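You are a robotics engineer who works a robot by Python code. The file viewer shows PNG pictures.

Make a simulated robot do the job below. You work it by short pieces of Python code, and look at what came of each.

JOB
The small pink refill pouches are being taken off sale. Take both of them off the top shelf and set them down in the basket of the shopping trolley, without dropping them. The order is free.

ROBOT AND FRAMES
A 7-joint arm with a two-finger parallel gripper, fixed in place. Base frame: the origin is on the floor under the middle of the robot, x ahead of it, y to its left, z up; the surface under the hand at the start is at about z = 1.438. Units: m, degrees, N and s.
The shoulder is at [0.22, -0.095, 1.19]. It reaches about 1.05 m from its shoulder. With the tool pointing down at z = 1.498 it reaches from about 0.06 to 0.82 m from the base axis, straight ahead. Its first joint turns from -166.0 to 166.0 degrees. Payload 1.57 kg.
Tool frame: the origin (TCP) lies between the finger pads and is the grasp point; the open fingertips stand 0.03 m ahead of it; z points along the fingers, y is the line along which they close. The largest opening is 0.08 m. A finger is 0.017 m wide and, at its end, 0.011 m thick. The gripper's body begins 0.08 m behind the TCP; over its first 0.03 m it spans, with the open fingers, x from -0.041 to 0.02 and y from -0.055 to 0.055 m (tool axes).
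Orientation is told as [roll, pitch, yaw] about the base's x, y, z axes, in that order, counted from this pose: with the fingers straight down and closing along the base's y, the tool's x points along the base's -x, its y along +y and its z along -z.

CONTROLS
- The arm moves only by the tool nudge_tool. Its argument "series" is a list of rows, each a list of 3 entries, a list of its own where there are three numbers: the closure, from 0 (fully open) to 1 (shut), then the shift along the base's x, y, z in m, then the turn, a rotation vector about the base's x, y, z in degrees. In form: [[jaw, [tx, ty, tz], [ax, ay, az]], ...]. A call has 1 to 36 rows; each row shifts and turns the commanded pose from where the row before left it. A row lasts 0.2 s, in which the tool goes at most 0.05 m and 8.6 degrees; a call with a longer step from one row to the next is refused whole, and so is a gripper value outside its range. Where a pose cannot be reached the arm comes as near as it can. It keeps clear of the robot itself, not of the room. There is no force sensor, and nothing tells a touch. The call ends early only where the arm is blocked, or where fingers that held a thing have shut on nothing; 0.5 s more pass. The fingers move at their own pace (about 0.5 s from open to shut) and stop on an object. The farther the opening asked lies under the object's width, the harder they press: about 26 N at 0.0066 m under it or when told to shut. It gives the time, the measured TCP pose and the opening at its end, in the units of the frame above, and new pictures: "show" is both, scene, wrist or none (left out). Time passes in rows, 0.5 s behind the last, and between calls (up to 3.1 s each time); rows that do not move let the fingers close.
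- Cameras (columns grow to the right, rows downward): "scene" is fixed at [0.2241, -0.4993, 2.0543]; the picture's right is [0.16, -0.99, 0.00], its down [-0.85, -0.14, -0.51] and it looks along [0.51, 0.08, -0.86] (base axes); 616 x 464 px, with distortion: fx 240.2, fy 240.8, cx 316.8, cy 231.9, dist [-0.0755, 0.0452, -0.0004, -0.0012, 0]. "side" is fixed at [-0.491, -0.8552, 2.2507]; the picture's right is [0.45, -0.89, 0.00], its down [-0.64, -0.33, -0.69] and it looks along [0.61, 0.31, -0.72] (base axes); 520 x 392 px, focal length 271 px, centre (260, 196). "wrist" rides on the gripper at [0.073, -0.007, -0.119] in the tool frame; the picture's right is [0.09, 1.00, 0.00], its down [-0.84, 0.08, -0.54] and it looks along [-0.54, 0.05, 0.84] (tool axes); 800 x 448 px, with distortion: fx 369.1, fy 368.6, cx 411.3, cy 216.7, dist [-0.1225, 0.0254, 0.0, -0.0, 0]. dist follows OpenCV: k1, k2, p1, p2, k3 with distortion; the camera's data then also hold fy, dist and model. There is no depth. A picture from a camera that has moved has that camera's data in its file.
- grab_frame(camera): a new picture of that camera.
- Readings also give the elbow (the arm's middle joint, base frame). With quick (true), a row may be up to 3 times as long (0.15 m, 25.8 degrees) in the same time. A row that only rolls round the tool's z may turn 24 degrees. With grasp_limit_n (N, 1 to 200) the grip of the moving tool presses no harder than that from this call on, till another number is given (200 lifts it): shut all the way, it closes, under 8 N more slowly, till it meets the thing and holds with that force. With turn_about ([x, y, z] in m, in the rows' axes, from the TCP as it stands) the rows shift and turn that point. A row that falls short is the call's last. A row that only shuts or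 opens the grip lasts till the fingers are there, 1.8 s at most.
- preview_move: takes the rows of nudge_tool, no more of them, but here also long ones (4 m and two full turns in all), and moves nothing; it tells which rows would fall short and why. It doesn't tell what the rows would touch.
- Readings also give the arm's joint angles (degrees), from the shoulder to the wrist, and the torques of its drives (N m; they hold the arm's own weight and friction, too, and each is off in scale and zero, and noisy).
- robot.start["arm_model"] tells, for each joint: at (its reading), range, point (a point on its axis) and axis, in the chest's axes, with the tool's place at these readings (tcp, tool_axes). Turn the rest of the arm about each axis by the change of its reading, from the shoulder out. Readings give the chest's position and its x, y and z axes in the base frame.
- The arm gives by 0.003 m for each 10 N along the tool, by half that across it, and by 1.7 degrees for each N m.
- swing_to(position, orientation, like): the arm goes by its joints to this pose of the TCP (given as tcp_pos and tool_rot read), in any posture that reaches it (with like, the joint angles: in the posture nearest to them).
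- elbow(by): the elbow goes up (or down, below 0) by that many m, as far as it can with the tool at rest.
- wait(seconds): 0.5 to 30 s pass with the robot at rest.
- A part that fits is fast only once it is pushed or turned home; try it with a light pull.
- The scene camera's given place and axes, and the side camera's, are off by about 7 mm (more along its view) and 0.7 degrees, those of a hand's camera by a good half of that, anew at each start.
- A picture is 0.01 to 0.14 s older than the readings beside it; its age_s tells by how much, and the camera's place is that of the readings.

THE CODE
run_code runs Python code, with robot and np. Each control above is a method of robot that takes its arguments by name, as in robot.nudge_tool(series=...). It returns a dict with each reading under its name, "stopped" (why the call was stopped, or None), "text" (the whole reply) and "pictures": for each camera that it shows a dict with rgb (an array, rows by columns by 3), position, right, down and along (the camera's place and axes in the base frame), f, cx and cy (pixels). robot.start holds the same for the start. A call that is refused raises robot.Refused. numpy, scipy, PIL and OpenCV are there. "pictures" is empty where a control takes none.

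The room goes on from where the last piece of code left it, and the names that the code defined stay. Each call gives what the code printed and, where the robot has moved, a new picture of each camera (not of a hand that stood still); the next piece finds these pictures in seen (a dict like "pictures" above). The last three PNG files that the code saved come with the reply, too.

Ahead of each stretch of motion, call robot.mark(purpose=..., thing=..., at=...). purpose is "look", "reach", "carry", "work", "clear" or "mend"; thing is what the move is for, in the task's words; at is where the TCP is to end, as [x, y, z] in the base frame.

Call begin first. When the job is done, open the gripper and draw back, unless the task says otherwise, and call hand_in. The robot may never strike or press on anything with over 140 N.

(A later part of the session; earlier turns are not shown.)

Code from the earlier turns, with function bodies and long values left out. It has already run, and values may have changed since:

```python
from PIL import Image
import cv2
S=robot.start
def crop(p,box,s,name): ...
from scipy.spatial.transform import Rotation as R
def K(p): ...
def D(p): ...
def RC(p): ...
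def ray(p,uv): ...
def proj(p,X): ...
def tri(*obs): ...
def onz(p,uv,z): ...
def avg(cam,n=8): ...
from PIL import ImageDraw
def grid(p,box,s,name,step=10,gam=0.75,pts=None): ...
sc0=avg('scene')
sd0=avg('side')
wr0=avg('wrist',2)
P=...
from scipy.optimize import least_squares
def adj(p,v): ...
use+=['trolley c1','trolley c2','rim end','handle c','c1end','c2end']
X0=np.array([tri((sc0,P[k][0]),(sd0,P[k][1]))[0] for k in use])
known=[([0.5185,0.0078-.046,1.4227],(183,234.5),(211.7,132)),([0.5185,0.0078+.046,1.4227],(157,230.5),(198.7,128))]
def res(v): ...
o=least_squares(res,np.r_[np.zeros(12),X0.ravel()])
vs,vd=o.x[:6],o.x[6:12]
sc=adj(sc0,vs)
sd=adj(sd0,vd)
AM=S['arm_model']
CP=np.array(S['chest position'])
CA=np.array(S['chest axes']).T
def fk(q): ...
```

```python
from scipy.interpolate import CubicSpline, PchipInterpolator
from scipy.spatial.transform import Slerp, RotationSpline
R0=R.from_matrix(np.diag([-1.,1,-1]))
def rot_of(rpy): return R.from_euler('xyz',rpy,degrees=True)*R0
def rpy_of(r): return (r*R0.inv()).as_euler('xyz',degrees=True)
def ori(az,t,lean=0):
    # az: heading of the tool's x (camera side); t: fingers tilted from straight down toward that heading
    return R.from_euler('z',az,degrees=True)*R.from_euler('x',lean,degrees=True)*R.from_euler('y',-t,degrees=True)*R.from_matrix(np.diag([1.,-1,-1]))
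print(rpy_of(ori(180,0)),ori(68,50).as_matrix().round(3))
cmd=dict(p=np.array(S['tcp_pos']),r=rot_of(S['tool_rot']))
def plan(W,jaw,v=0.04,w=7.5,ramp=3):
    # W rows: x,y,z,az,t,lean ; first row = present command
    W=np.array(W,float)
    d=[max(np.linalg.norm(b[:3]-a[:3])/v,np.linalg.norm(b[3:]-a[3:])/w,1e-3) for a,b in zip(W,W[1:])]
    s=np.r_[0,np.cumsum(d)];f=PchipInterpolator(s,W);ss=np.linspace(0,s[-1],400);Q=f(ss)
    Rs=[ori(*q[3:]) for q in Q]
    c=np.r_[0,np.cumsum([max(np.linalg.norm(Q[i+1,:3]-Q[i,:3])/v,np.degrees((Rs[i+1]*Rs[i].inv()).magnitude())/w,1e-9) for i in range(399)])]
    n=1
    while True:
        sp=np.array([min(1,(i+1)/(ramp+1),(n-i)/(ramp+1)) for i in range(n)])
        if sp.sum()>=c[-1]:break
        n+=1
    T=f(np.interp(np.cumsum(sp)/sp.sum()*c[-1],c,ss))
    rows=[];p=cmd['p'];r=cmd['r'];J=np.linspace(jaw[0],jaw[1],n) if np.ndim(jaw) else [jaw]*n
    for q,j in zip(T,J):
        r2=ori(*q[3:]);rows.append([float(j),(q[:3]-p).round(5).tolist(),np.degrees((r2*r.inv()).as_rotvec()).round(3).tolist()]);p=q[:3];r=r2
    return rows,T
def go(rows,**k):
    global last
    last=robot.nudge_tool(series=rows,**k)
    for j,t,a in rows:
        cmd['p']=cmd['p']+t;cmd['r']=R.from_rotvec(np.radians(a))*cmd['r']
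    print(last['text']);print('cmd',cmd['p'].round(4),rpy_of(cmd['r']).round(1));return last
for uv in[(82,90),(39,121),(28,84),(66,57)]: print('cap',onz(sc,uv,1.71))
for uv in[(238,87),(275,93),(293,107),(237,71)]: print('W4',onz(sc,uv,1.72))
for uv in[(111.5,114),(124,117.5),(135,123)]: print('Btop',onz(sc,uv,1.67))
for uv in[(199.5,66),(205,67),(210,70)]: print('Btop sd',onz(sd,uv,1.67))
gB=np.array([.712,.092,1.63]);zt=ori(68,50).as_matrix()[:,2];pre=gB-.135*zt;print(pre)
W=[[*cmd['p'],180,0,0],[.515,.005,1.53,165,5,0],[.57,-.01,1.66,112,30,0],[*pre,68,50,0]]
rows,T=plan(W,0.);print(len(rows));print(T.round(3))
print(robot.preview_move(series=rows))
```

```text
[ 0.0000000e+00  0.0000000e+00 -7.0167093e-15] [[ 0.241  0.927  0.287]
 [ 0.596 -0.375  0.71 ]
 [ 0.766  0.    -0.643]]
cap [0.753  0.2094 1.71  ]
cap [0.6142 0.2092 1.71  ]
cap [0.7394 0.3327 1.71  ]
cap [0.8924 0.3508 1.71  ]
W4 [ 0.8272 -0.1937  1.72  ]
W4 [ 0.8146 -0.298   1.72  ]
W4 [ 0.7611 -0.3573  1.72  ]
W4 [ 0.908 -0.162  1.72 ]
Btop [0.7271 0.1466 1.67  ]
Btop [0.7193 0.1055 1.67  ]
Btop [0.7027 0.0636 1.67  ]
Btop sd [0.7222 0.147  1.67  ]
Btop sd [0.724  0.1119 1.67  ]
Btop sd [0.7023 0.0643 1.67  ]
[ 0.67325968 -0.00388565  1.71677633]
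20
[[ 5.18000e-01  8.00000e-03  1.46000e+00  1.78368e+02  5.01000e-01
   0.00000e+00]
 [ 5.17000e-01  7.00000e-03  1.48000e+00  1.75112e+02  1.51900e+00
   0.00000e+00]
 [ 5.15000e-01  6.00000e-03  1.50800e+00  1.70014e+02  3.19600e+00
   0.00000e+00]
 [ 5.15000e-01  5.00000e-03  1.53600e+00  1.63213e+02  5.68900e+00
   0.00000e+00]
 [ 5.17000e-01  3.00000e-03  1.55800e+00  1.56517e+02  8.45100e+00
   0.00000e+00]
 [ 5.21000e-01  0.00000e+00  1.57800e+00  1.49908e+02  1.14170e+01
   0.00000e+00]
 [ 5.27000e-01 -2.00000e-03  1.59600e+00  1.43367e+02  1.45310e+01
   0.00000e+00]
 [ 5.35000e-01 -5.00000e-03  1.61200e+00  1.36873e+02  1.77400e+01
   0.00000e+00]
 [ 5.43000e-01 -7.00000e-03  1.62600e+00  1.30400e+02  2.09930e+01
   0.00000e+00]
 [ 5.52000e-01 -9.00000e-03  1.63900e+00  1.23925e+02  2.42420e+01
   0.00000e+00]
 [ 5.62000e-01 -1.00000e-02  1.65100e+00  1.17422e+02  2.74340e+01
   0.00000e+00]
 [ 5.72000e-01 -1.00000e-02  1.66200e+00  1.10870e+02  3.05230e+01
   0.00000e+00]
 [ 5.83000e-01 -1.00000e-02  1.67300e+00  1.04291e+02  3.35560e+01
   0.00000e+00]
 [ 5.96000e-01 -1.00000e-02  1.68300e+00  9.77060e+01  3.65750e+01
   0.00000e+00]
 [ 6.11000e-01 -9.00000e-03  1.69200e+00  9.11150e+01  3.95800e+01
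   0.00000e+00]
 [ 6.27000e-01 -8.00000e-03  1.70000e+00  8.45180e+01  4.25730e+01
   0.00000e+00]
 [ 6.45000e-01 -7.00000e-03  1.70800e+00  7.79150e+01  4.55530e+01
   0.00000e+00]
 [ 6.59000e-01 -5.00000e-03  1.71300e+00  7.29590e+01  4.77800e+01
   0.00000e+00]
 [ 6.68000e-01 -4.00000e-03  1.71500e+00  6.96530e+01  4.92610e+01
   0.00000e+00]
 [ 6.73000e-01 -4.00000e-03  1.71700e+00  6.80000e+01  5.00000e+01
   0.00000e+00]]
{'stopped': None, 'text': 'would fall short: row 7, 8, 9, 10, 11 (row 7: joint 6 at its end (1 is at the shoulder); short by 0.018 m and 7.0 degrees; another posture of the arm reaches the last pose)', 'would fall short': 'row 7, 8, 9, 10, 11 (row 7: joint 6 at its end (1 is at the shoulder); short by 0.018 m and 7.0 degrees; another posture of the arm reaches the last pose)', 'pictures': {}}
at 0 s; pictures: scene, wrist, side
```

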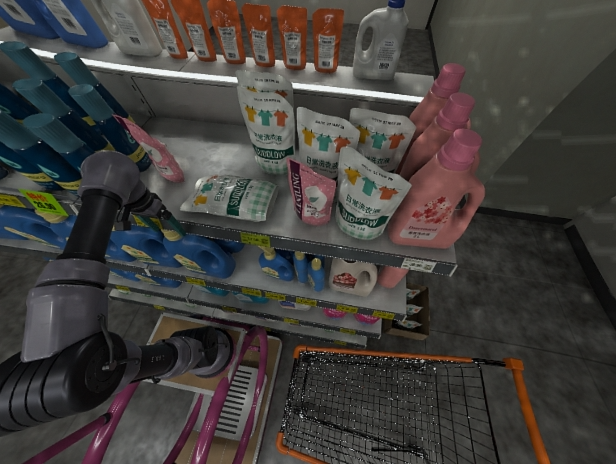

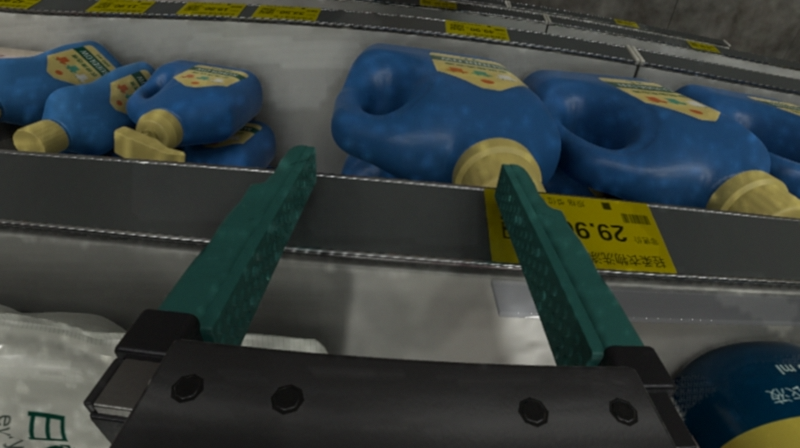

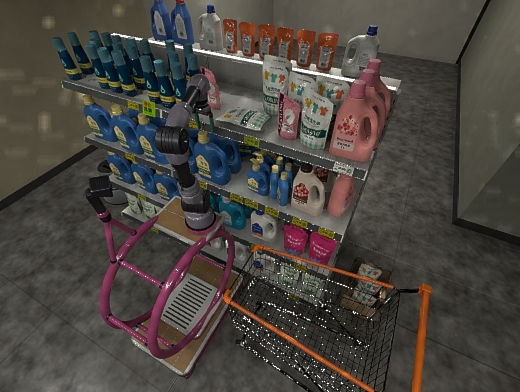

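```python
np.set_printoptions(suppress=True,linewidth=170)
def ori(az,t,dh=0):
    h=az+dh
    return R.from_euler('z',h,degrees=True)*R.from_euler('y',-t,degrees=True)*R.from_euler('z',-dh,degrees=True)*R.from_matrix(np.diag([1.,-1,-1]))
LIM=np.array(AM['range'])
def ik(q,p,r,it=12):
    q=np.array(q,float)
    for _ in range(it):
        x,M,pts=fk(q);Rq=R.from_matrix(M);e=np.r_[p-x,.3*(r*Rq.inv()).as_rotvec()]
        if np.linalg.norm(e)<2e-4:break
        J=np.zeros((6,7))
        for i in range(7):
            d=np.zeros(7);d[i]=.05;x2,M2,_p=fk(q+d);J[:,i]=np.r_[x2-x,.3*(R.from_matrix(M2)*Rq.inv()).as_rotvec()]/np.radians(.05)
        q=np.clip(q+np.degrees(J.T@np.linalg.solve(J@J.T+1e-4*np.eye(6),e)),LIM[:,0],LIM[:,1])
    return q,np.linalg.norm(e)
def sim(q,T,every=2):
    for i,w in enumerate(T):
        q,e=ik(q,w[:3],ori(*w[3:]))
        if i%every==0 or i==len(T)-1:
            pts=fk(q)[2];print(i,w[:3].round(3),w[3:].round(0),q.round(0),round(e,4),'el',pts[3].round(2),'wr',pts[5].round(2))
    return q
W=[[*cmd['p'],180,0,-160],[.52,.005,1.53,162,18,-135],[.575,-.005,1.655,114,40,-66],[*pre,68,50,0]]
rows,T=plan(W,0.);print(len(rows));q1=sim(S['joint angles'],T)
print(robot.preview_move(series=rows)['text'])
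W2=[[*pre,68,50,0],[*gB,68,50,0]];q2=sim(q1,plan(W2,0)[1])
W3=[[*gB,68,50,0],[.70,.085,1.68,66,50,0],[.52,.02,1.70,35,50,0],[.40,-.22,1.63,-15,50,0],[.27,-.55,1.35,-65,50,0],[.16,-.72,1.08,-90,50,0],[.15,-.73,.72,-90,50,0]]
q3=sim(q2,plan(W3,0)[1])
```

```text
22
0 [0.519 0.008 1.457] [ 179.    1. -158.] [-20. -15.  -0. 102. -37. 112. -16.] 0.0001 el [ 0.15 -0.12  1.62] wr [0.51 0.01 1.68]
2 [0.519 0.007 1.485] [ 173.    8. -150.] [-18. -18.  -0. 100. -34. 109.  -9.] 0.0 el [ 0.13 -0.12  1.62] wr [ 0.49 -0.01  1.71]
4 [0.52  0.005 1.529] [ 162.   18. -135.] [-16. -21.   0.  97. -30. 104.   1.] 0.0 el [ 0.11 -0.13  1.61] wr [ 0.46 -0.03  1.74]
6 [0.526 0.002 1.568] [ 150.   25. -118.] [-13. -22.  -1.  93. -24. 102.  11.] 0.0 el [ 0.1  -0.12  1.61] wr [ 0.44 -0.05  1.77]
8 [ 0.54  -0.001  1.602] [ 138.   31. -101.] [-10. -20.  -2.  88. -18. 102.  20.] 0.0 el [ 0.11 -0.12  1.61] wr [ 0.45 -0.07  1.79]
10 [ 0.557 -0.004  1.632] [126.  36. -83.] [ -8. -18.  -4.  83. -12. 103.  29.] 0.0 el [ 0.13 -0.11  1.62] wr [ 0.46 -0.09  1.81]
12 [ 0.576 -0.005  1.656] [113.  40. -65.] [ -5. -14.  -6.  78.  -6. 106.  38.] 0.0 el [ 0.15 -0.11  1.62] wr [ 0.48 -0.11  1.83]
14 [ 0.597 -0.005  1.677] [101.  44. -48.] [ -3. -10.  -7.  72.  -1. 111.  48.] 0.0 el [ 0.18 -0.1   1.63] wr [ 0.5  -0.13  1.84]
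16 [ 0.622 -0.005  1.694] [ 89.  47. -30.] [ -2.  -5.  -9.  66.   2. 116.  57.] 0.0 el [ 0.22 -0.1   1.63] wr [ 0.54 -0.14  1.85]
18 [ 0.65  -0.004  1.709] [ 77.  49. -13.] [ -0.   2. -10.  57.   5. 124.  67.] 0.0 el [ 0.27 -0.1   1.62] wr [ 0.58 -0.16  1.86]
20 [ 0.669 -0.004  1.716] [70. 50. -2.] [  1.   6. -11.  51.   5. 129.  74.] 0.0 el [ 0.31 -0.1   1.62] wr [ 0.6  -0.16  1.86]
21 [ 0.673 -0.004  1.717] [68. 50.  0.] [  1.   7. -12.  50.   5. 130.  75.] 0.0001 el [ 0.31 -0.11  1.62] wr [ 0.61 -0.16  1.86]
every row is in reach
0 [0.676 0.002 1.711] [68. 50.  0.] [  0.   7. -11.  51.   6. 128.  76.] 0.0001 el [ 0.31 -0.1   1.62] wr [ 0.61 -0.16  1.86]
2 [0.688 0.032 1.684] [68. 50.  0.] [ -4.   5. -10.  58.   9. 117.  81.] 0.0 el [ 0.3  -0.1   1.62] wr [ 0.62 -0.13  1.83]
4 [0.705 0.074 1.646] [68. 50.  0.] [ -8.   4.  -8.  66.  13. 105.  87.] 0.0 el [ 0.29 -0.09  1.62] wr [ 0.64 -0.09  1.79]
6 [0.712 0.092 1.63 ] [68. 50.  0.] [-10.   4.  -7.  68.  14. 100.  89.] 0.0001 el [ 0.29 -0.09  1.62] wr [ 0.65 -0.07  1.77]
0 [0.711 0.091 1.64 ] [68. 50.  0.] [-10.   5.  -7.  66.  13. 102.  89.] 0.0002 el [ 0.3  -0.09  1.62] wr [ 0.65 -0.07  1.78]
2 [0.695 0.083 1.683] [65. 50.  0.] [ -9.   5.  -7.  59.   9. 107.  93.] 0.0 el [ 0.29 -0.09  1.62] wr [ 0.62 -0.07  1.83]
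4 [0.62  0.061 1.695] [54. 50.  0.] [-11.  -9.  -6.  71.   5.  98. 108.] 0.0 el [ 0.2  -0.1   1.63] wr [ 0.52 -0.08  1.84]
6 [0.546 0.035 1.699] [41. 50.  0.] [ -8. -20.  -1.  80.  -2.  93. 122.] 0.0 el [ 0.11 -0.11  1.61] wr [ 0.42 -0.08  1.84]
8 [ 0.492 -0.01   1.697] [26. 50.  0.] [ -1. -29.   1.  85.  -9.  93. 132.] 0.0 el [ 0.04 -0.1   1.59] wr [ 0.34 -0.09  1.84]
10 [ 0.456 -0.076  1.681] [11. 50.  0.] [  6. -36.  -1.  90. -14.  93. 137.] 0.0 el [ 0.   -0.07  1.57] wr [ 0.29 -0.11  1.83]
12 [ 0.429 -0.147  1.658] [-2. 50.  0.] [ 11. -40.  -5.  95. -19.  91. 140.] 0.0 el [-0.02 -0.05  1.55] wr [ 0.26 -0.14  1.8 ]
14 [ 0.402 -0.216  1.632] [-14.  50.   0.] [ 17. -42.  -9. 100. -22.  87. 143.] 0.0 el [-0.03 -0.03  1.54] wr [ 0.23 -0.17  1.78]
16 [ 0.375 -0.282  1.597] [-25.  50.   0.] [ 22. -43. -14. 105. -24.  80. 146.] 0.0 el [-0.04 -0.    1.53] wr [ 0.22 -0.21  1.74]
18 [ 0.351 -0.344  1.554] [-35.  50.   0.] [ 26. -43. -20. 111. -25.  71. 149.] 0.0 el [-0.03  0.01  1.53] wr [ 0.21 -0.24  1.7 ]
20 [ 0.331 -0.402  1.505] [-44.  50.   0.] [ 29. -41. -25. 117. -25.  60. 154.] 0.0 el [-0.02  0.02  1.54] wr [ 0.21 -0.28  1.65]
22 [ 0.31  -0.457  1.453] [-52.  50.   0.] [ 31. -37. -31. 123. -24.  47. 159.] 0.0 el [0.01 0.01 1.56] wr [ 0.2  -0.32  1.6 ]
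24 [ 0.289 -0.509  1.397] [-59.  50.   0.] [ 32. -31. -39. 127. -22.  34. 163.] 0.0 el [ 0.04 -0.01  1.58] wr [ 0.2  -0.36  1.54]
26 [ 0.266 -0.558  1.34 ] [-66.  50.   0.] [ 29. -23. -50. 130. -18.  20. 167.] 0.0001 el [ 0.07 -0.05  1.6 ] wr [ 0.2  -0.4   1.48]
28 [ 0.237 -0.607  1.285] [-74.  50.   0.] [ 13. -15. -72. 130. -11.   7. 169.] 0.0 el [ 0.11 -0.11  1.61] wr [ 0.19 -0.44  1.43]
30 [ 0.207 -0.653  1.229] [-81.  50.   0.] [ -28.  -13. -118.  129.   -5.   -4.  172.] 0.0 el [ 0.14 -0.18  1.61] wr [ 0.18 -0.48  1.37]
32 [ 0.18  -0.694  1.167] [-87.  50.   0.] [ -55.  -19. -147.  126.    9.  -14.  166.] 0.0064 el [ 0.14 -0.25  1.59] wr [ 0.17 -0.52  1.31]
34 [ 0.161 -0.718  1.094] [-90.  50.   0.] [ -56.  -31. -147.  124.   23.  -26.  155.] 0.0025 el [ 0.09 -0.32  1.54] wr [ 0.16 -0.55  1.24]
36 [ 0.157 -0.723  1.016] [-90.  50.   0.] [ -55.  -43. -147.  124.   23.  -36.  155.] 0.0004 el [ 0.06 -0.37  1.49] wr [ 0.16 -0.55  1.16]
38 [ 0.154 -0.727  0.937] [-90.  50.   0.] [ -54.  -54. -147.  121.   22.  -45.  155.] 0.0006 el [ 0.02 -0.41  1.42] wr [ 0.15 -0.55  1.08]
40 [ 0.151 -0.729  0.858] [-90.  50.   0.] [ -54.  -66. -147.  116.   20.  -51.  153.] 0.0008 el [-0.01 -0.44  1.34] wr [ 0.15 -0.56  1.  ]
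42 [ 0.15  -0.73   0.779] [-90.  50.   0.] [ -52.  -77. -147.  110.   16.  -55.  151.] 0.0009 el [-0.03 -0.45  1.25] wr [ 0.15 -0.56  0.92]
44 [ 0.15 -0.73  0.73] [-90.  50.   0.] [ -52.  -84. -147.  105.   14.  -55.  150.] 0.0032 el [-0.03 -0.45  1.2 ] wr [ 0.15 -0.56  0.88]
45 [ 0.15 -0.73  0.72] [-90.  50.   0.] [ -52.  -84. -147.  104.   13.  -56.  150.] 0.0204 el [-0.03 -0.45  1.2 ] wr [ 0.15 -0.57  0.88]
at 0 s; pictures: scene, wrist, side
```

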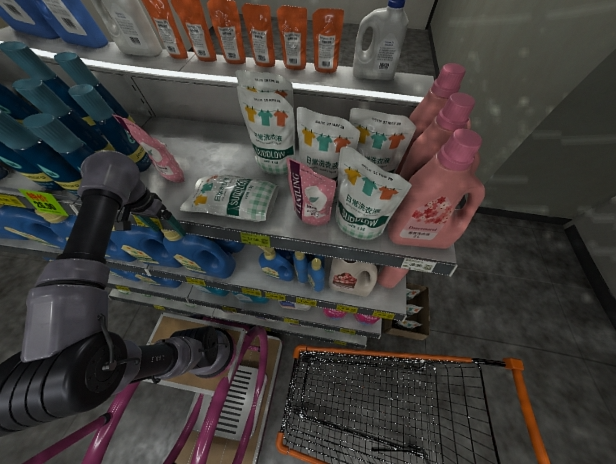

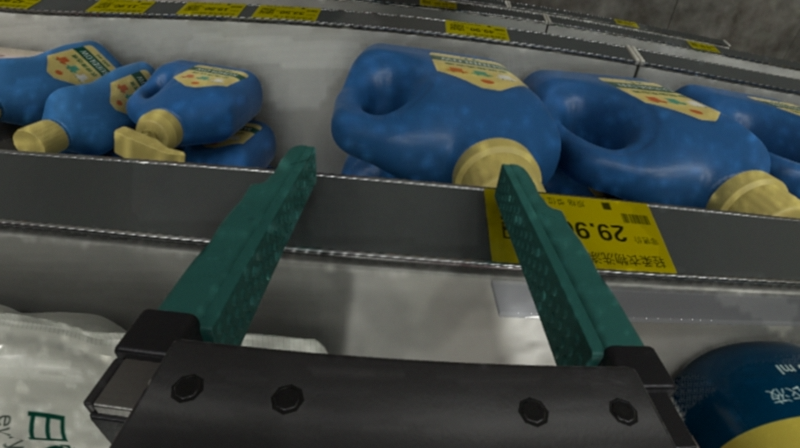

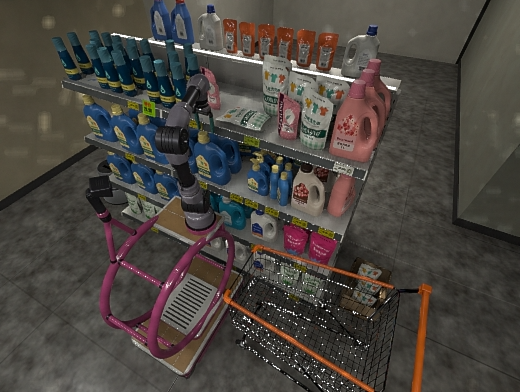

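```python
def rows_from(T,jaw):
    rows=[];p=cmd['p'];r=cmd['r']
    for q in T:
        q=np.array(q,float);r2=ori(*q[3:]);rows.append([float(jaw),(q[:3]-p).round(5).tolist(),np.degrees((r2*r.inv()).as_rotvec()).round(3).tolist()]);p=q[:3];r=r2
    return rows
T2=plan(W2,0)[1]
for azf in(-45,-70,-90):
    W3=[[*gB,68,50,0],[.70,.085,1.69,68,50,0],[.52,-.02,1.69,62,50,0],[.40,-.30,1.58,38,50,0],[.31,-.60,1.33,azf*.25,50,0],[.17,-.72,1.08,azf,50,0],[.16,-.72,.72,azf,50,0]]
    T3=plan(W3,0)[1];q3=sim(q2,T3,4)
    TT=np.vstack([T[2::3],T2[-1:],T3[1::2],T3[-1:]]);print(len(TT),robot.preview_move(series=rows_from(TT,0))['text'])
```

```text
0 [0.711 0.092 1.64 ] [68. 50.  0.] [-10.   5.  -7.  66.  13. 102.  89.] 0.0 el [ 0.3  -0.09  1.62] wr [ 0.65 -0.07  1.78]
4 [0.633 0.053 1.69 ] [67. 50.  0.] [ -7.  -3.  -8.  66.   8. 112.  88.] 0.0 el [ 0.24 -0.1   1.63] wr [ 0.56 -0.11  1.83]
8 [ 0.507 -0.036  1.689] [61. 50.  0.] [ -5. -19. -15.  80.   1. 119.  82.] 0.0 el [ 0.11 -0.12  1.61] wr [ 0.42 -0.19  1.83]
12 [ 0.443 -0.171  1.645] [51. 50.  0.] [ -4. -28. -31.  89.  -8. 123.  72.] 0.0 el [ 0.05 -0.13  1.59] wr [ 0.33 -0.3   1.79]
16 [ 0.398 -0.305  1.577] [37. 50.  0.] [ -3. -30. -48.  94. -12. 119.  65.] 0.0 el [ 0.03 -0.13  1.58] wr [ 0.26 -0.41  1.72]
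20 [ 0.364 -0.433  1.494] [20. 50.  0.] [ -2. -26. -67.  98.  -7. 104.  63.] 0.0 el [ 0.05 -0.14  1.59] wr [ 0.2  -0.49  1.64]
24 [ 0.333 -0.548  1.393] [-0. 50.  0.] [-14. -22. -93. 104.   6.  81.  66.] 0.0 el [ 0.07 -0.17  1.59] wr [ 0.16 -0.55  1.54]
28 [ 0.279 -0.637  1.278] [-21.  50.   0.] [ -26.  -28. -112.  109.   15.   53.   76.] 0.0 el [ 0.04 -0.23  1.57] wr [ 0.12 -0.58  1.42]
32 [ 0.198 -0.703  1.162] [-40.  50.   0.] [ -31.  -39. -123.  111.   23.   29.   81.] 0.0 el [-0.02 -0.27  1.51] wr [ 0.07 -0.59  1.31]
36 [ 0.166 -0.72   1.013] [-45.  50.   0.] [ -32.  -58. -126.  111.   25.   11.   76.] 0.0 el [-0.09 -0.32  1.4 ] wr [ 0.04 -0.6   1.16]
40 [ 0.161 -0.72   0.857] [-45.  50.   0.] [ -33.  -78. -129.  105.   20.    3.   69.] 0.0 el [-0.13 -0.35  1.25] wr [ 0.04 -0.6   1.  ]
44 [ 0.16 -0.72  0.73] [-45.  50.   0.] [ -33.  -84. -131.   95.   17.    2.   62.] 0.1116 el [-0.13 -0.36  1.21] wr [ 0.01 -0.62  0.95]
45 [ 0.16 -0.72  0.72] [-45.  50.   0.] [ -33.  -84. -132.   95.   18.    2.   60.] 0.1247 el [-0.13 -0.36  1.21] wr [ 0.   -0.62  0.95]
32 every row is in reach
0 [0.711 0.092 1.64 ] [68. 50.  0.] [-10.   5.  -7.  66.  13. 102.  89.] 0.0 el [ 0.3  -0.09  1.62] wr [ 0.65 -0.07  1.78]
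4 [0.633 0.053 1.69 ] [67. 50.  0.] [ -7.  -3.  -8.  66.   8. 112.  88.] 0.0 el [ 0.24 -0.1   1.63] wr [ 0.56 -0.11  1.83]
8 [ 0.506 -0.038  1.689] [61. 50.  0.] [ -5. -20. -15.  80.   1. 119.  82.] 0.0 el [ 0.11 -0.12  1.61] wr [ 0.42 -0.19  1.83]
12 [ 0.442 -0.173  1.644] [51. 50.  0.] [ -4. -28. -31.  89.  -8. 123.  72.] 0.0 el [ 0.05 -0.13  1.59] wr [ 0.33 -0.31  1.79]
16 [ 0.397 -0.308  1.576] [37. 50.  0.] [ -3. -30. -48.  94. -12. 118.  65.] 0.0 el [ 0.03 -0.13  1.58] wr [ 0.26 -0.41  1.72]
20 [ 0.363 -0.436  1.491] [18. 50.  0.] [ -1. -25. -67.  99.  -6. 103.  64.] 0.0 el [ 0.05 -0.14  1.59] wr [ 0.2  -0.49  1.64]
24 [ 0.332 -0.551  1.389] [-5. 50.  0.] [-11. -20. -92. 105.  10.  78.  68.] 0.0 el [ 0.08 -0.16  1.6 ] wr [ 0.16 -0.54  1.53]
28 [ 0.277 -0.639  1.275] [-32.  50.   0.] [ -23.  -24. -111.  114.   26.   43.   80.] 0.0 el [ 0.06 -0.2   1.58] wr [ 0.13 -0.55  1.42]
32 [ 0.199 -0.702  1.165] [-61.  50.   0.] [ -29.  -35. -118.  120.   45.    3.   90.] 0.0001 el [ 0.   -0.26  1.53] wr [ 0.12 -0.55  1.31]
36 [ 0.167 -0.72   1.015] [-70.  50.   0.] [ -29.  -62. -117.  121.   40.  -27.   95.] 0.0 el [-0.11 -0.32  1.38] wr [ 0.11 -0.56  1.16]
40 [ 0.161 -0.72   0.858] [-70.  50.   0.] [ -30.  -84. -123.  115.   26.  -34.   94.] 0.0028 el [-0.14 -0.34  1.21] wr [ 0.1  -0.56  1.  ]
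44 [ 0.16 -0.72  0.73] [-70.  50.   0.] [ -42.  -84. -141.  104.   -8.  -35.  133.] 0.0453 el [-0.09 -0.41  1.2 ] wr [ 0.09 -0.57  0.9 ]
45 [ 0.16 -0.72  0.72] [-70.  50.   0.] [ -45.  -84. -145.  103.  -12.  -36.  140.] 0.0367 el [-0.07 -0.42  1.2 ] wr [ 0.09 -0.57  0.89]
32 every row is in reach
0 [0.711 0.092 1.64 ] [68. 50.  0.] [-10.   5.  -7.  66.  13. 102.  89.] 0.0 el [ 0.3  -0.09  1.62] wr [ 0.65 -0.07  1.78]
4 [0.631 0.052 1.69 ] [66. 50.  0.] [ -7.  -3.  -8.  67.   8. 112.  88.] 0.0 el [ 0.24 -0.1   1.63] wr [ 0.56 -0.11  1.83]
8 [ 0.504 -0.042  1.688] [61. 50.  0.] [ -5. -20. -16.  80.   1. 120.  81.] 0.0 el [ 0.11 -0.12  1.61] wr [ 0.42 -0.19  1.83]
12 [ 0.44  -0.179  1.641] [50. 50.  0.] [ -4. -28. -32.  89.  -8. 123.  71.] 0.0 el [ 0.05 -0.13  1.59] wr [ 0.33 -0.31  1.79]
16 [ 0.395 -0.316  1.571] [36. 50.  0.] [ -2. -30. -49.  94. -12. 118.  65.] 0.0 el [ 0.03 -0.13  1.58] wr [ 0.26 -0.42  1.72]
20 [ 0.361 -0.445  1.484] [16. 50.  0.] [  0. -25. -68. 100.  -4. 100.  65.] 0.0 el [ 0.05 -0.13  1.59] wr [ 0.19 -0.49  1.63]
24 [ 0.329 -0.561  1.379] [-10.  50.   0.] [ -9. -18. -93. 108.  14.  73.  70.] 0.0 el [ 0.09 -0.16  1.6 ] wr [ 0.16 -0.53  1.52]
28 [ 0.277 -0.639  1.275] [-40.  50.   0.] [ -21.  -20. -110.  118.   34.   36.   83.] 0.0 el [ 0.09 -0.19  1.6 ] wr [ 0.15 -0.53  1.42]
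32 [ 0.216 -0.69   1.194] [-70.  50.   0.] [ -28.  -29. -114.  123.   56.   -6.   96.] 0.0001 el [ 0.04 -0.23  1.56] wr [ 0.16 -0.53  1.34]
36 [ 0.169 -0.72   1.059] [-90.  50.   0.] [ -35.  -53. -117.  125.   52.  -46.  119.] 0.0 el [-0.05 -0.33  1.44] wr [ 0.17 -0.55  1.2 ]
40 [ 0.162 -0.72   0.9  ] [-90.  50.   0.] [ -38.  -75. -125.  121.   35.  -58.  125.] 0.0 el [-0.09 -0.38  1.28] wr [ 0.16 -0.55  1.04]
44 [ 0.16 -0.72  0.75] [-90.  50.   0.] [ -47.  -84. -141.  109.   18.  -58.  142.] 0.0179 el [-0.06 -0.43  1.2 ] wr [ 0.16 -0.55  0.9 ]
46 [ 0.16 -0.72  0.72] [-90.  50.   0.] [ -53.  -84. -147.  106.   14.  -58.  151.] 0.0212 el [-0.03 -0.46  1.2 ] wr [ 0.16 -0.56  0.88]
32 every row is in reach
at 0 s; pictures: scene, wrist, side
```

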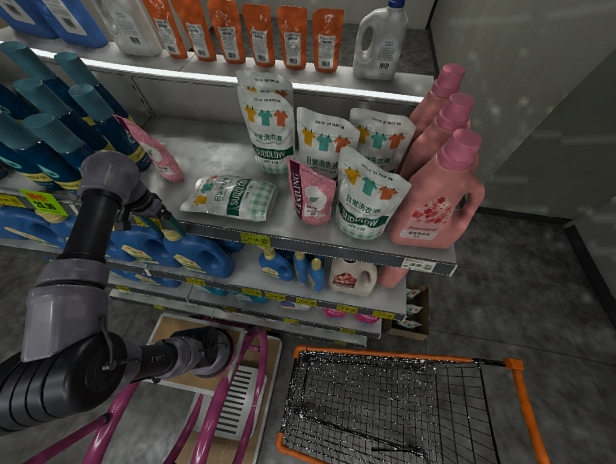

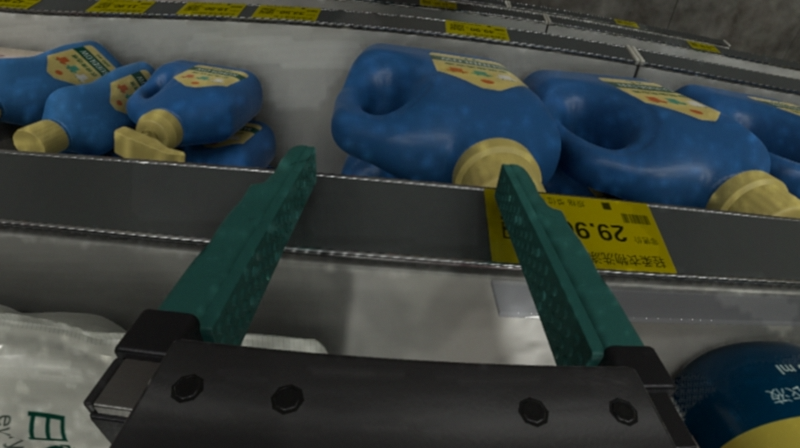

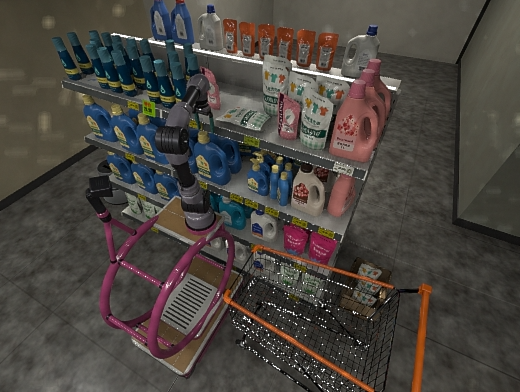

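```python
robot.mark(purpose='reach',thing='left small pink refill pouch',at=gB.tolist())
rows,T=plan(W,0.)
go(rows)
wr1=avg('wrist',3);sc1=avg('scene',4);sd1=avg('side',4)
grid(wr1,(0,0,800,448),2,'a.png',step=50,pts=proj(wr1,[[.736,.158,1.663],[.727,.147,1.67],[.72,.108,1.67],[.7027,.064,1.67],[.715,.045,1.44],gB]))
```

```text
time_s: 5.7
tcp_pos: [0.6726, -0.0026, 1.7169]
tool_rot: [0.2, 49.9, -111.8]
width: 0.0798
joint angles: [1.7, 6.9, -10.1, 49.8, 5.0, 129.8, 75.6]
joint torques: [0.23, -13.79, -0.15, -7.2, 0.7, 0.31, -0.02]
elbow: [0.3126, -0.1025, 1.6155]
joints allow a turn about the tool's z of: [100.0, -250.0]
chest position: [0.2205, -0.001, 1.1895]
chest axes: [[1.0, 0.0, -0.0009], [0.0, 1.0, 0.0006], [0.0009, -0.0006, 1.0]]
cmd [ 0.6733 -0.0039  1.7168] [   0.   50. -112.]
at 6 s; pictures: scene, wrist, side, a.png
```

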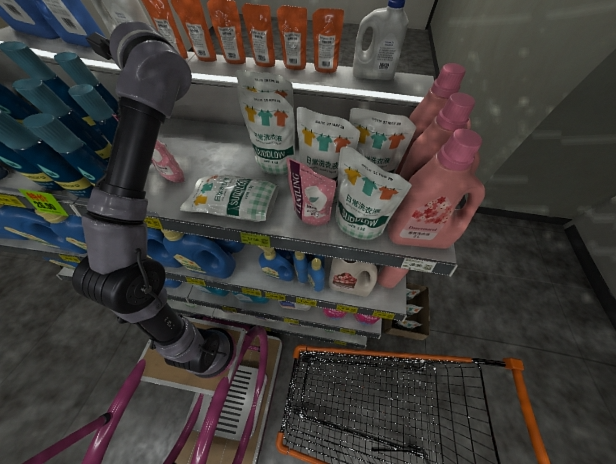

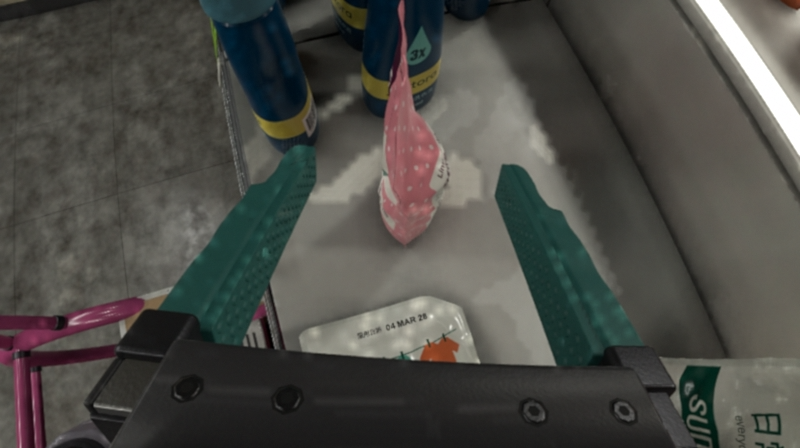

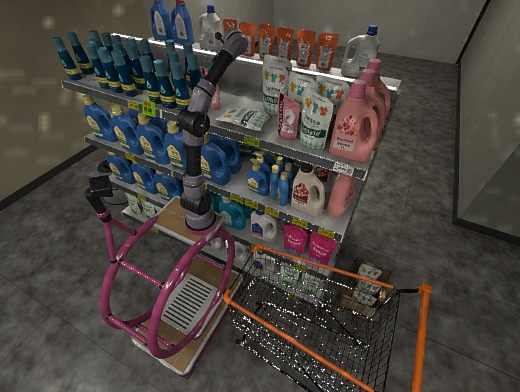

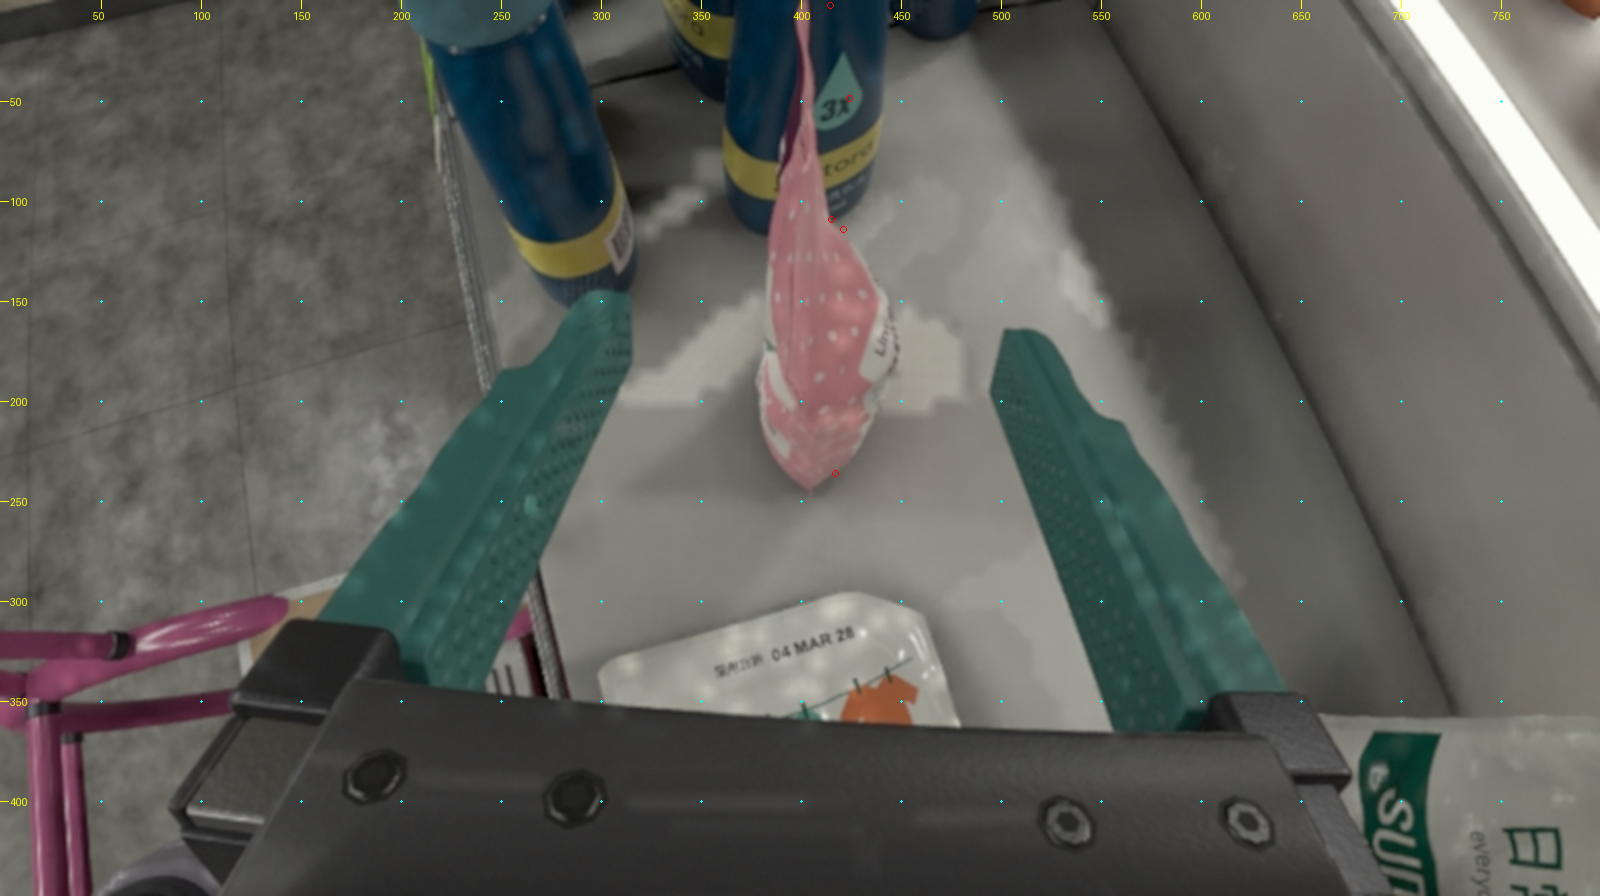

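```python
print({a:b for a,b in wr1.items() if a!='rgb'})
print('foot',tri((sc,(184,180.5)),(sd,(219.5,109)),(wr1,(404,244))),onz(wr1,(404,244),1.44))
print('lying corner',tri((sc,(180,208)),(sd,(215.5,119)),(wr1,(299,331))))
u=np.array([np.cos(np.radians(68)),np.sin(np.radians(68)),0]);n=np.array([u[1],-u[0],0])
for uv,z in[((400.5,0),1.67),((403,50),1.67),((402,80),1.67),((398,130),1.645),((400,200),1.55),((404,244),1.44),((378,190),1.48),((449,170),1.5),((385,125),1.56),((390,85),1.56),((412,108),1.58)]:
    X=onz(wr1,uv,z);print(uv,X,'u,n',((X-gB)@u).round(4),((X-gB)@n).round(4))
for uv in[(226,60),(250,180),(283,345)]: print('edge',onz(wr1,uv,1.438))
for uv in[(385,117),(300,152)]: print('bottle',onz(wr1,uv,1.445))
grid(wr1,(330,0,490,260),5,'a.png',step=20)
```

```text
{'position': array([ 0.6481, -0.0399,  1.8502]), 'right': array([ 0.9456, -0.317 ,  0.0726]), 'down': array([-0.2841, -0.9138, -0.2901]), 'along': array([ 0.1583,  0.2537, -0.9542]), 'f': 369.1, 'cx': 411.3, 'cy': 216.7, 'fy': 368.6, 'dist': array([-0.1225,  0.0254,  0.    , -0.    ,  0.    ]), 'model': 'radial', 'age_s': 0.034}
foot (array([0.7001, 0.034 , 1.4544]), [0.0043, 0.0018, 0.0056]) [0.6979 0.0408 1.44  ]
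lying corner (array([ 0.5744, -0.0231,  1.4735]), [0.0066, 0.0046, 0.0078])
(400.5, 0) [0.7185 0.151  1.67  ] u,n 0.0571 -0.0161
(403, 50) [0.707  0.1104 1.67  ] u,n 0.0152 -0.0115
(402, 80) [0.6994 0.0892 1.67  ] u,n -0.0073 -0.0106
(398, 130) [0.6923 0.0714 1.645 ] u,n -0.0265 -0.0105
(400, 200) [0.6934 0.0571 1.55  ] u,n -0.0393 -0.0042
(404, 244) [0.6979 0.0408 1.44  ] u,n -0.0528 0.0061
(378, 190) [0.6849 0.0974 1.48  ] u,n -0.0051 -0.0271
(449, 170) [0.7602 0.0899 1.5   ] u,n 0.0161 0.0455
(385, 125) [0.701  0.1256 1.56  ] u,n 0.027 -0.0228
(390, 85) [0.7182 0.1656 1.56  ] u,n 0.0706 -0.0218
(412, 108) [0.7243 0.1238 1.58  ] u,n 0.0341 -0.0005
edge [0.5451 0.3578 1.438 ]
edge [0.5463 0.1707 1.438 ]
edge [ 0.5407 -0.0249  1.438 ]
bottle [0.7254 0.2023 1.445 ]
bottle [0.6128 0.1851 1.445 ]
at 6 s; pictures: a.png
```

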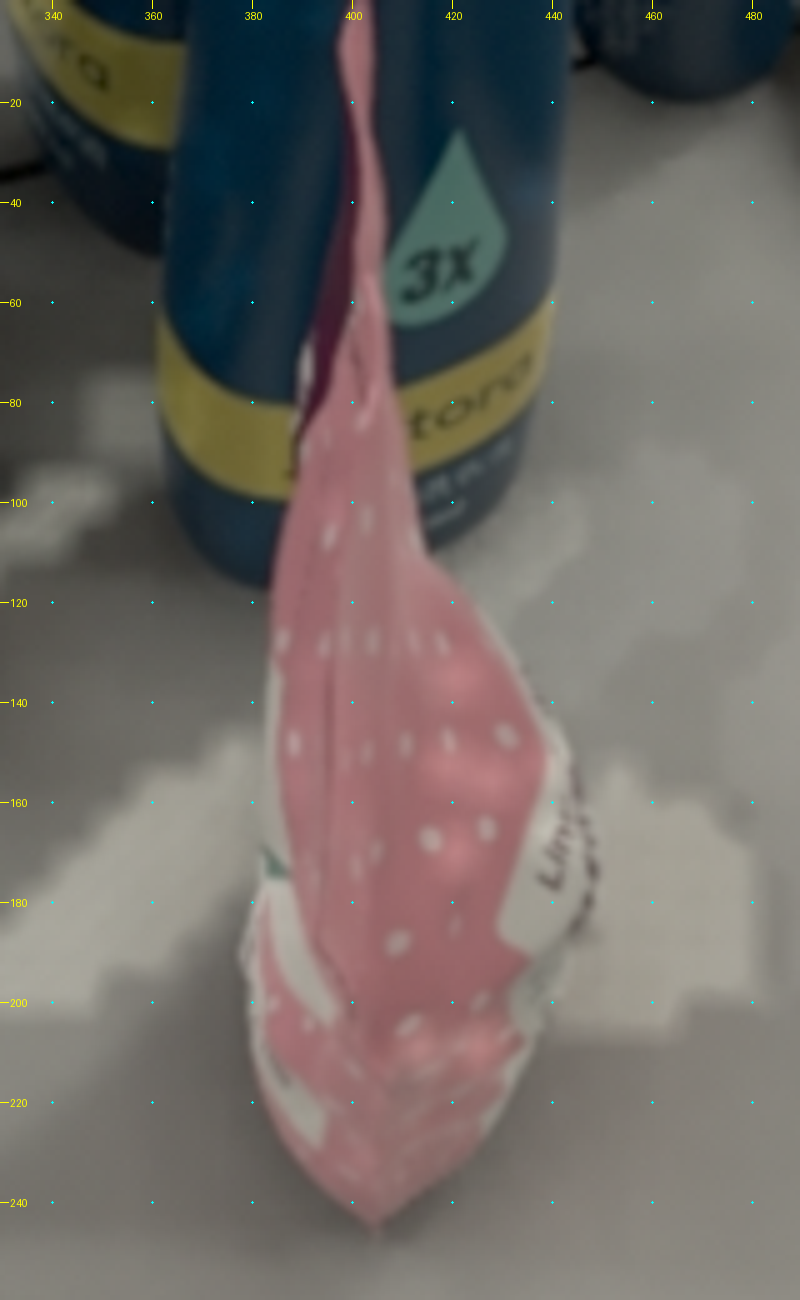

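```python
gB2=gB-.012*u-.009*n;gB2[2]=1.626;print(gB2)
robot.mark(purpose='reach',thing='left small pink refill pouch',at=gB2.tolist())
rows,T=plan([[*cmd['p'],68,50,0],[*gB2,70.5,50,0]],(0,.25),v=.03)
go(rows)
wr2=avg('wrist',3)
grid(wr2,(0,0,800,448),2,'a.png',step=50,pts=proj(wr2,[last['tcp_pos'],[.698,.041,1.44]]))
```

```text
[0.69916007 0.08424525 1.626     ]
time_s: 7.7
tcp_pos: [0.6975, 0.0844, 1.6272]
tool_rot: [-0.3, 50.1, -109.8]
width: 0.0599
joint angles: [-6.9, 2.8, -4.9, 70.4, 13.9, 102.9, 84.6]
joint torques: [-0.49, -13.23, 0.15, -8.94, 0.89, 0.13, 0.1]
elbow: [0.2822, -0.0891, 1.6188]
joints allow a turn about the tool's z of: [80.0, -250.0]
chest position: [0.2205, -0.0009, 1.1895]
chest axes: [[1.0, 0.0, -0.0008], [0.0, 1.0, 0.0005], [0.0008, -0.0005, 1.0]]
cmd [0.6992 0.0842 1.626 ] [  -0.    50.  -109.5]
at 8 s; pictures: scene, wrist, side, a.png
```

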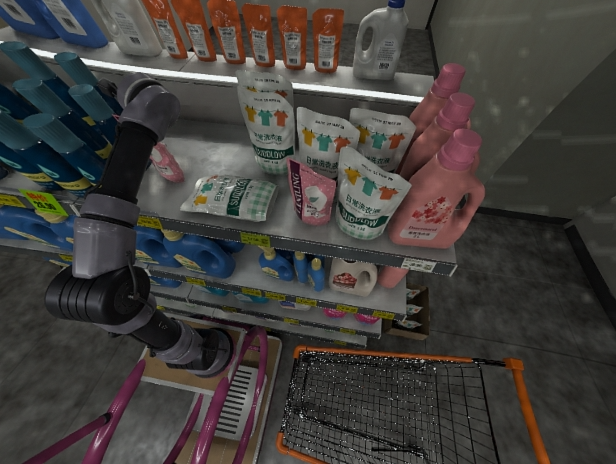

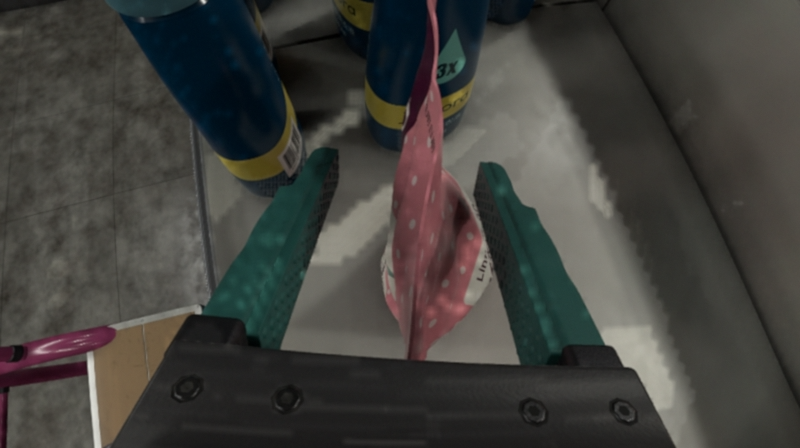

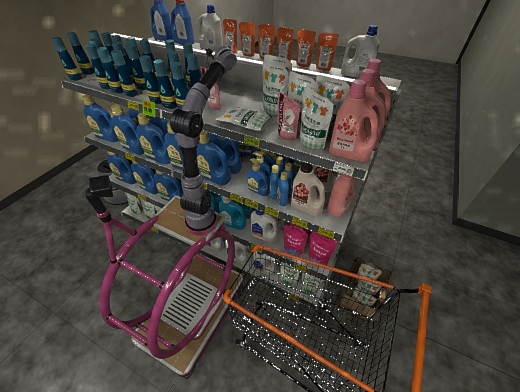

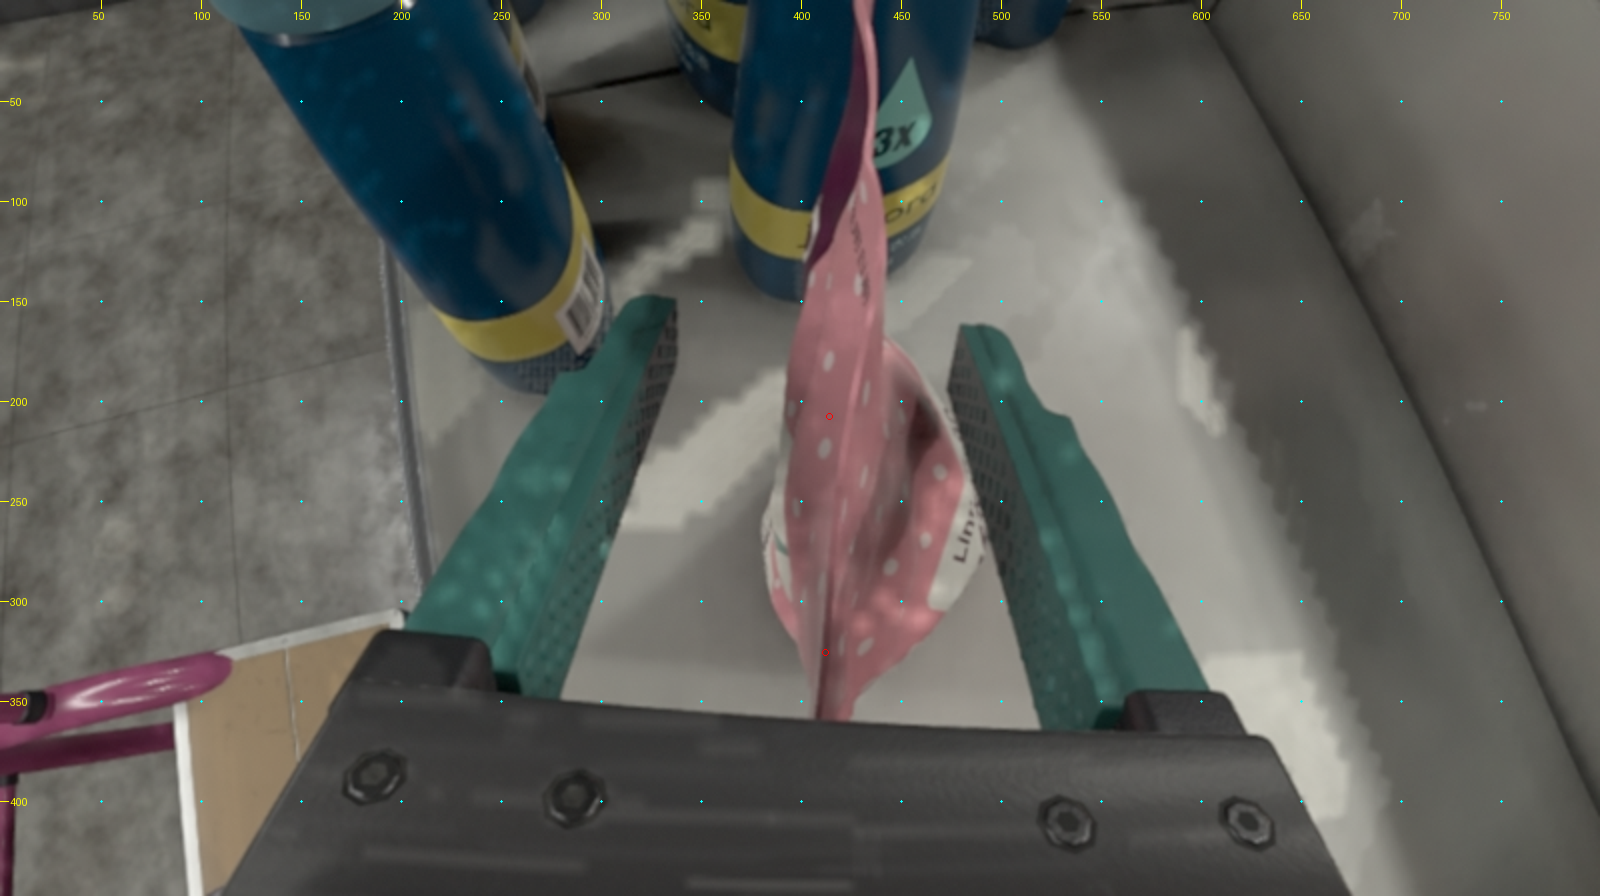

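```python
go([[.55,(n*.002).tolist(),[0,0,0]],[1.,[0,0,0],[0,0,0]]])
wr3=avg('wrist',3)
```

```text
time_s: 9.0
tcp_pos: [0.6966, 0.0838, 1.626]
tool_rot: [-0.5, 50.1, -109.8]
width: 0.0038
joint angles: [-6.9, 2.9, -5.0, 70.3, 13.9, 103.0, 84.6]
joint torques: [-0.15, -13.56, -0.11, -9.45, 1.05, 0.32, 0.01]
elbow: [0.2839, -0.0926, 1.6195]
joints allow a turn about the tool's z of: [80.0, -250.0]
chest position: [0.2206, -0.0009, 1.1895]
chest axes: [[1.0, 0.0, -0.0009], [0.0, 1.0, 0.0005], [0.0009, -0.0005, 1.0]]
cmd [0.701  0.0835 1.626 ] [  -0.    50.  -109.5]
at 9 s; pictures: scene, wrist, side
```

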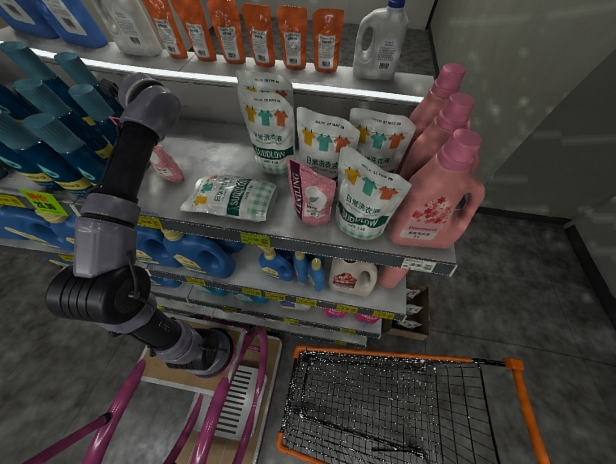

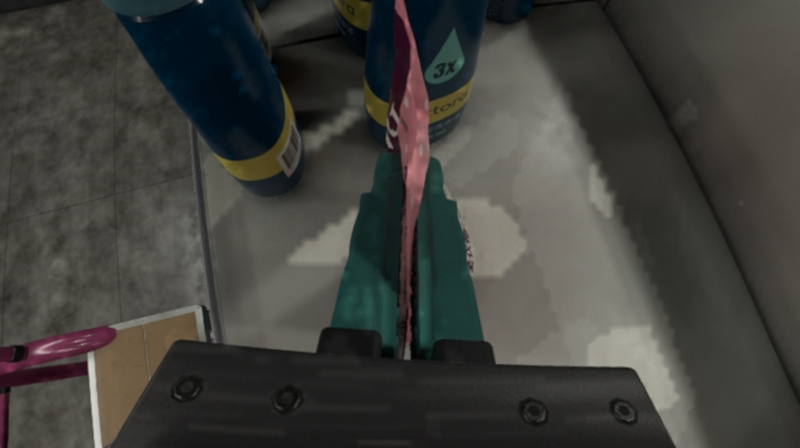

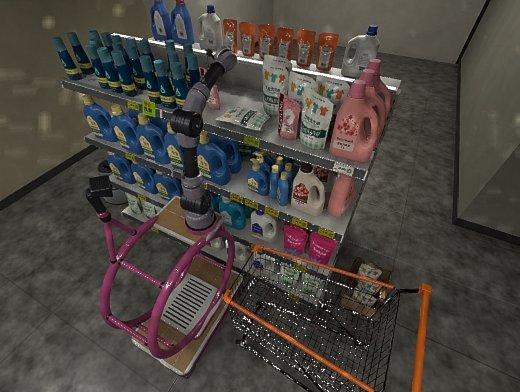

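```python
def sync():
    cmd['p']=np.array(last['tcp_pos']);cmd['r']=rot_of(last['tool_rot'])
sync();zgB=last['tcp_pos'][2]
robot.mark(purpose='carry',thing='left small pink refill pouch',at=[.16,-.75,.72])
rows,T=plan([[*cmd['p'],70.3,50,0],[.693,.082,1.66,70.3,50,0],[.67,.078,1.695,70,50,0]],1.,v=.025,ramp=2)
go(rows)
wr4=avg('wrist',3);sc4=avg('scene',4);sd4=avg('side',4)
grid(sc4,(80,60,230,220),6,'a.png');grid(sd4,(170,30,270,140),8,'b.png')
```

```text
time_s: 10.9
tcp_pos: [0.6717, 0.0783, 1.6962]
tool_rot: [0.4, 49.8, -109.5]
width: 0.0033
joint angles: [-6.3, 4.3, -5.1, 56.9, 7.9, 114.7, 86.9]
joint torques: [0.35, -14.63, 0.03, -9.38, 1.44, 0.24, -0.02]
elbow: [0.2927, -0.0896, 1.6207]
joints allow a turn about the tool's z of: [80.0, -260.0]
chest position: [0.2206, -0.0009, 1.1895]
chest axes: [[1.0, 0.0, -0.0009], [0.0, 1.0, 0.0005], [0.0009, -0.0005, 1.0]]
cmd [0.67  0.078 1.695] [  -0.   50. -110.]
at 11 s; pictures: scene, wrist, side, a.png, b.png
```

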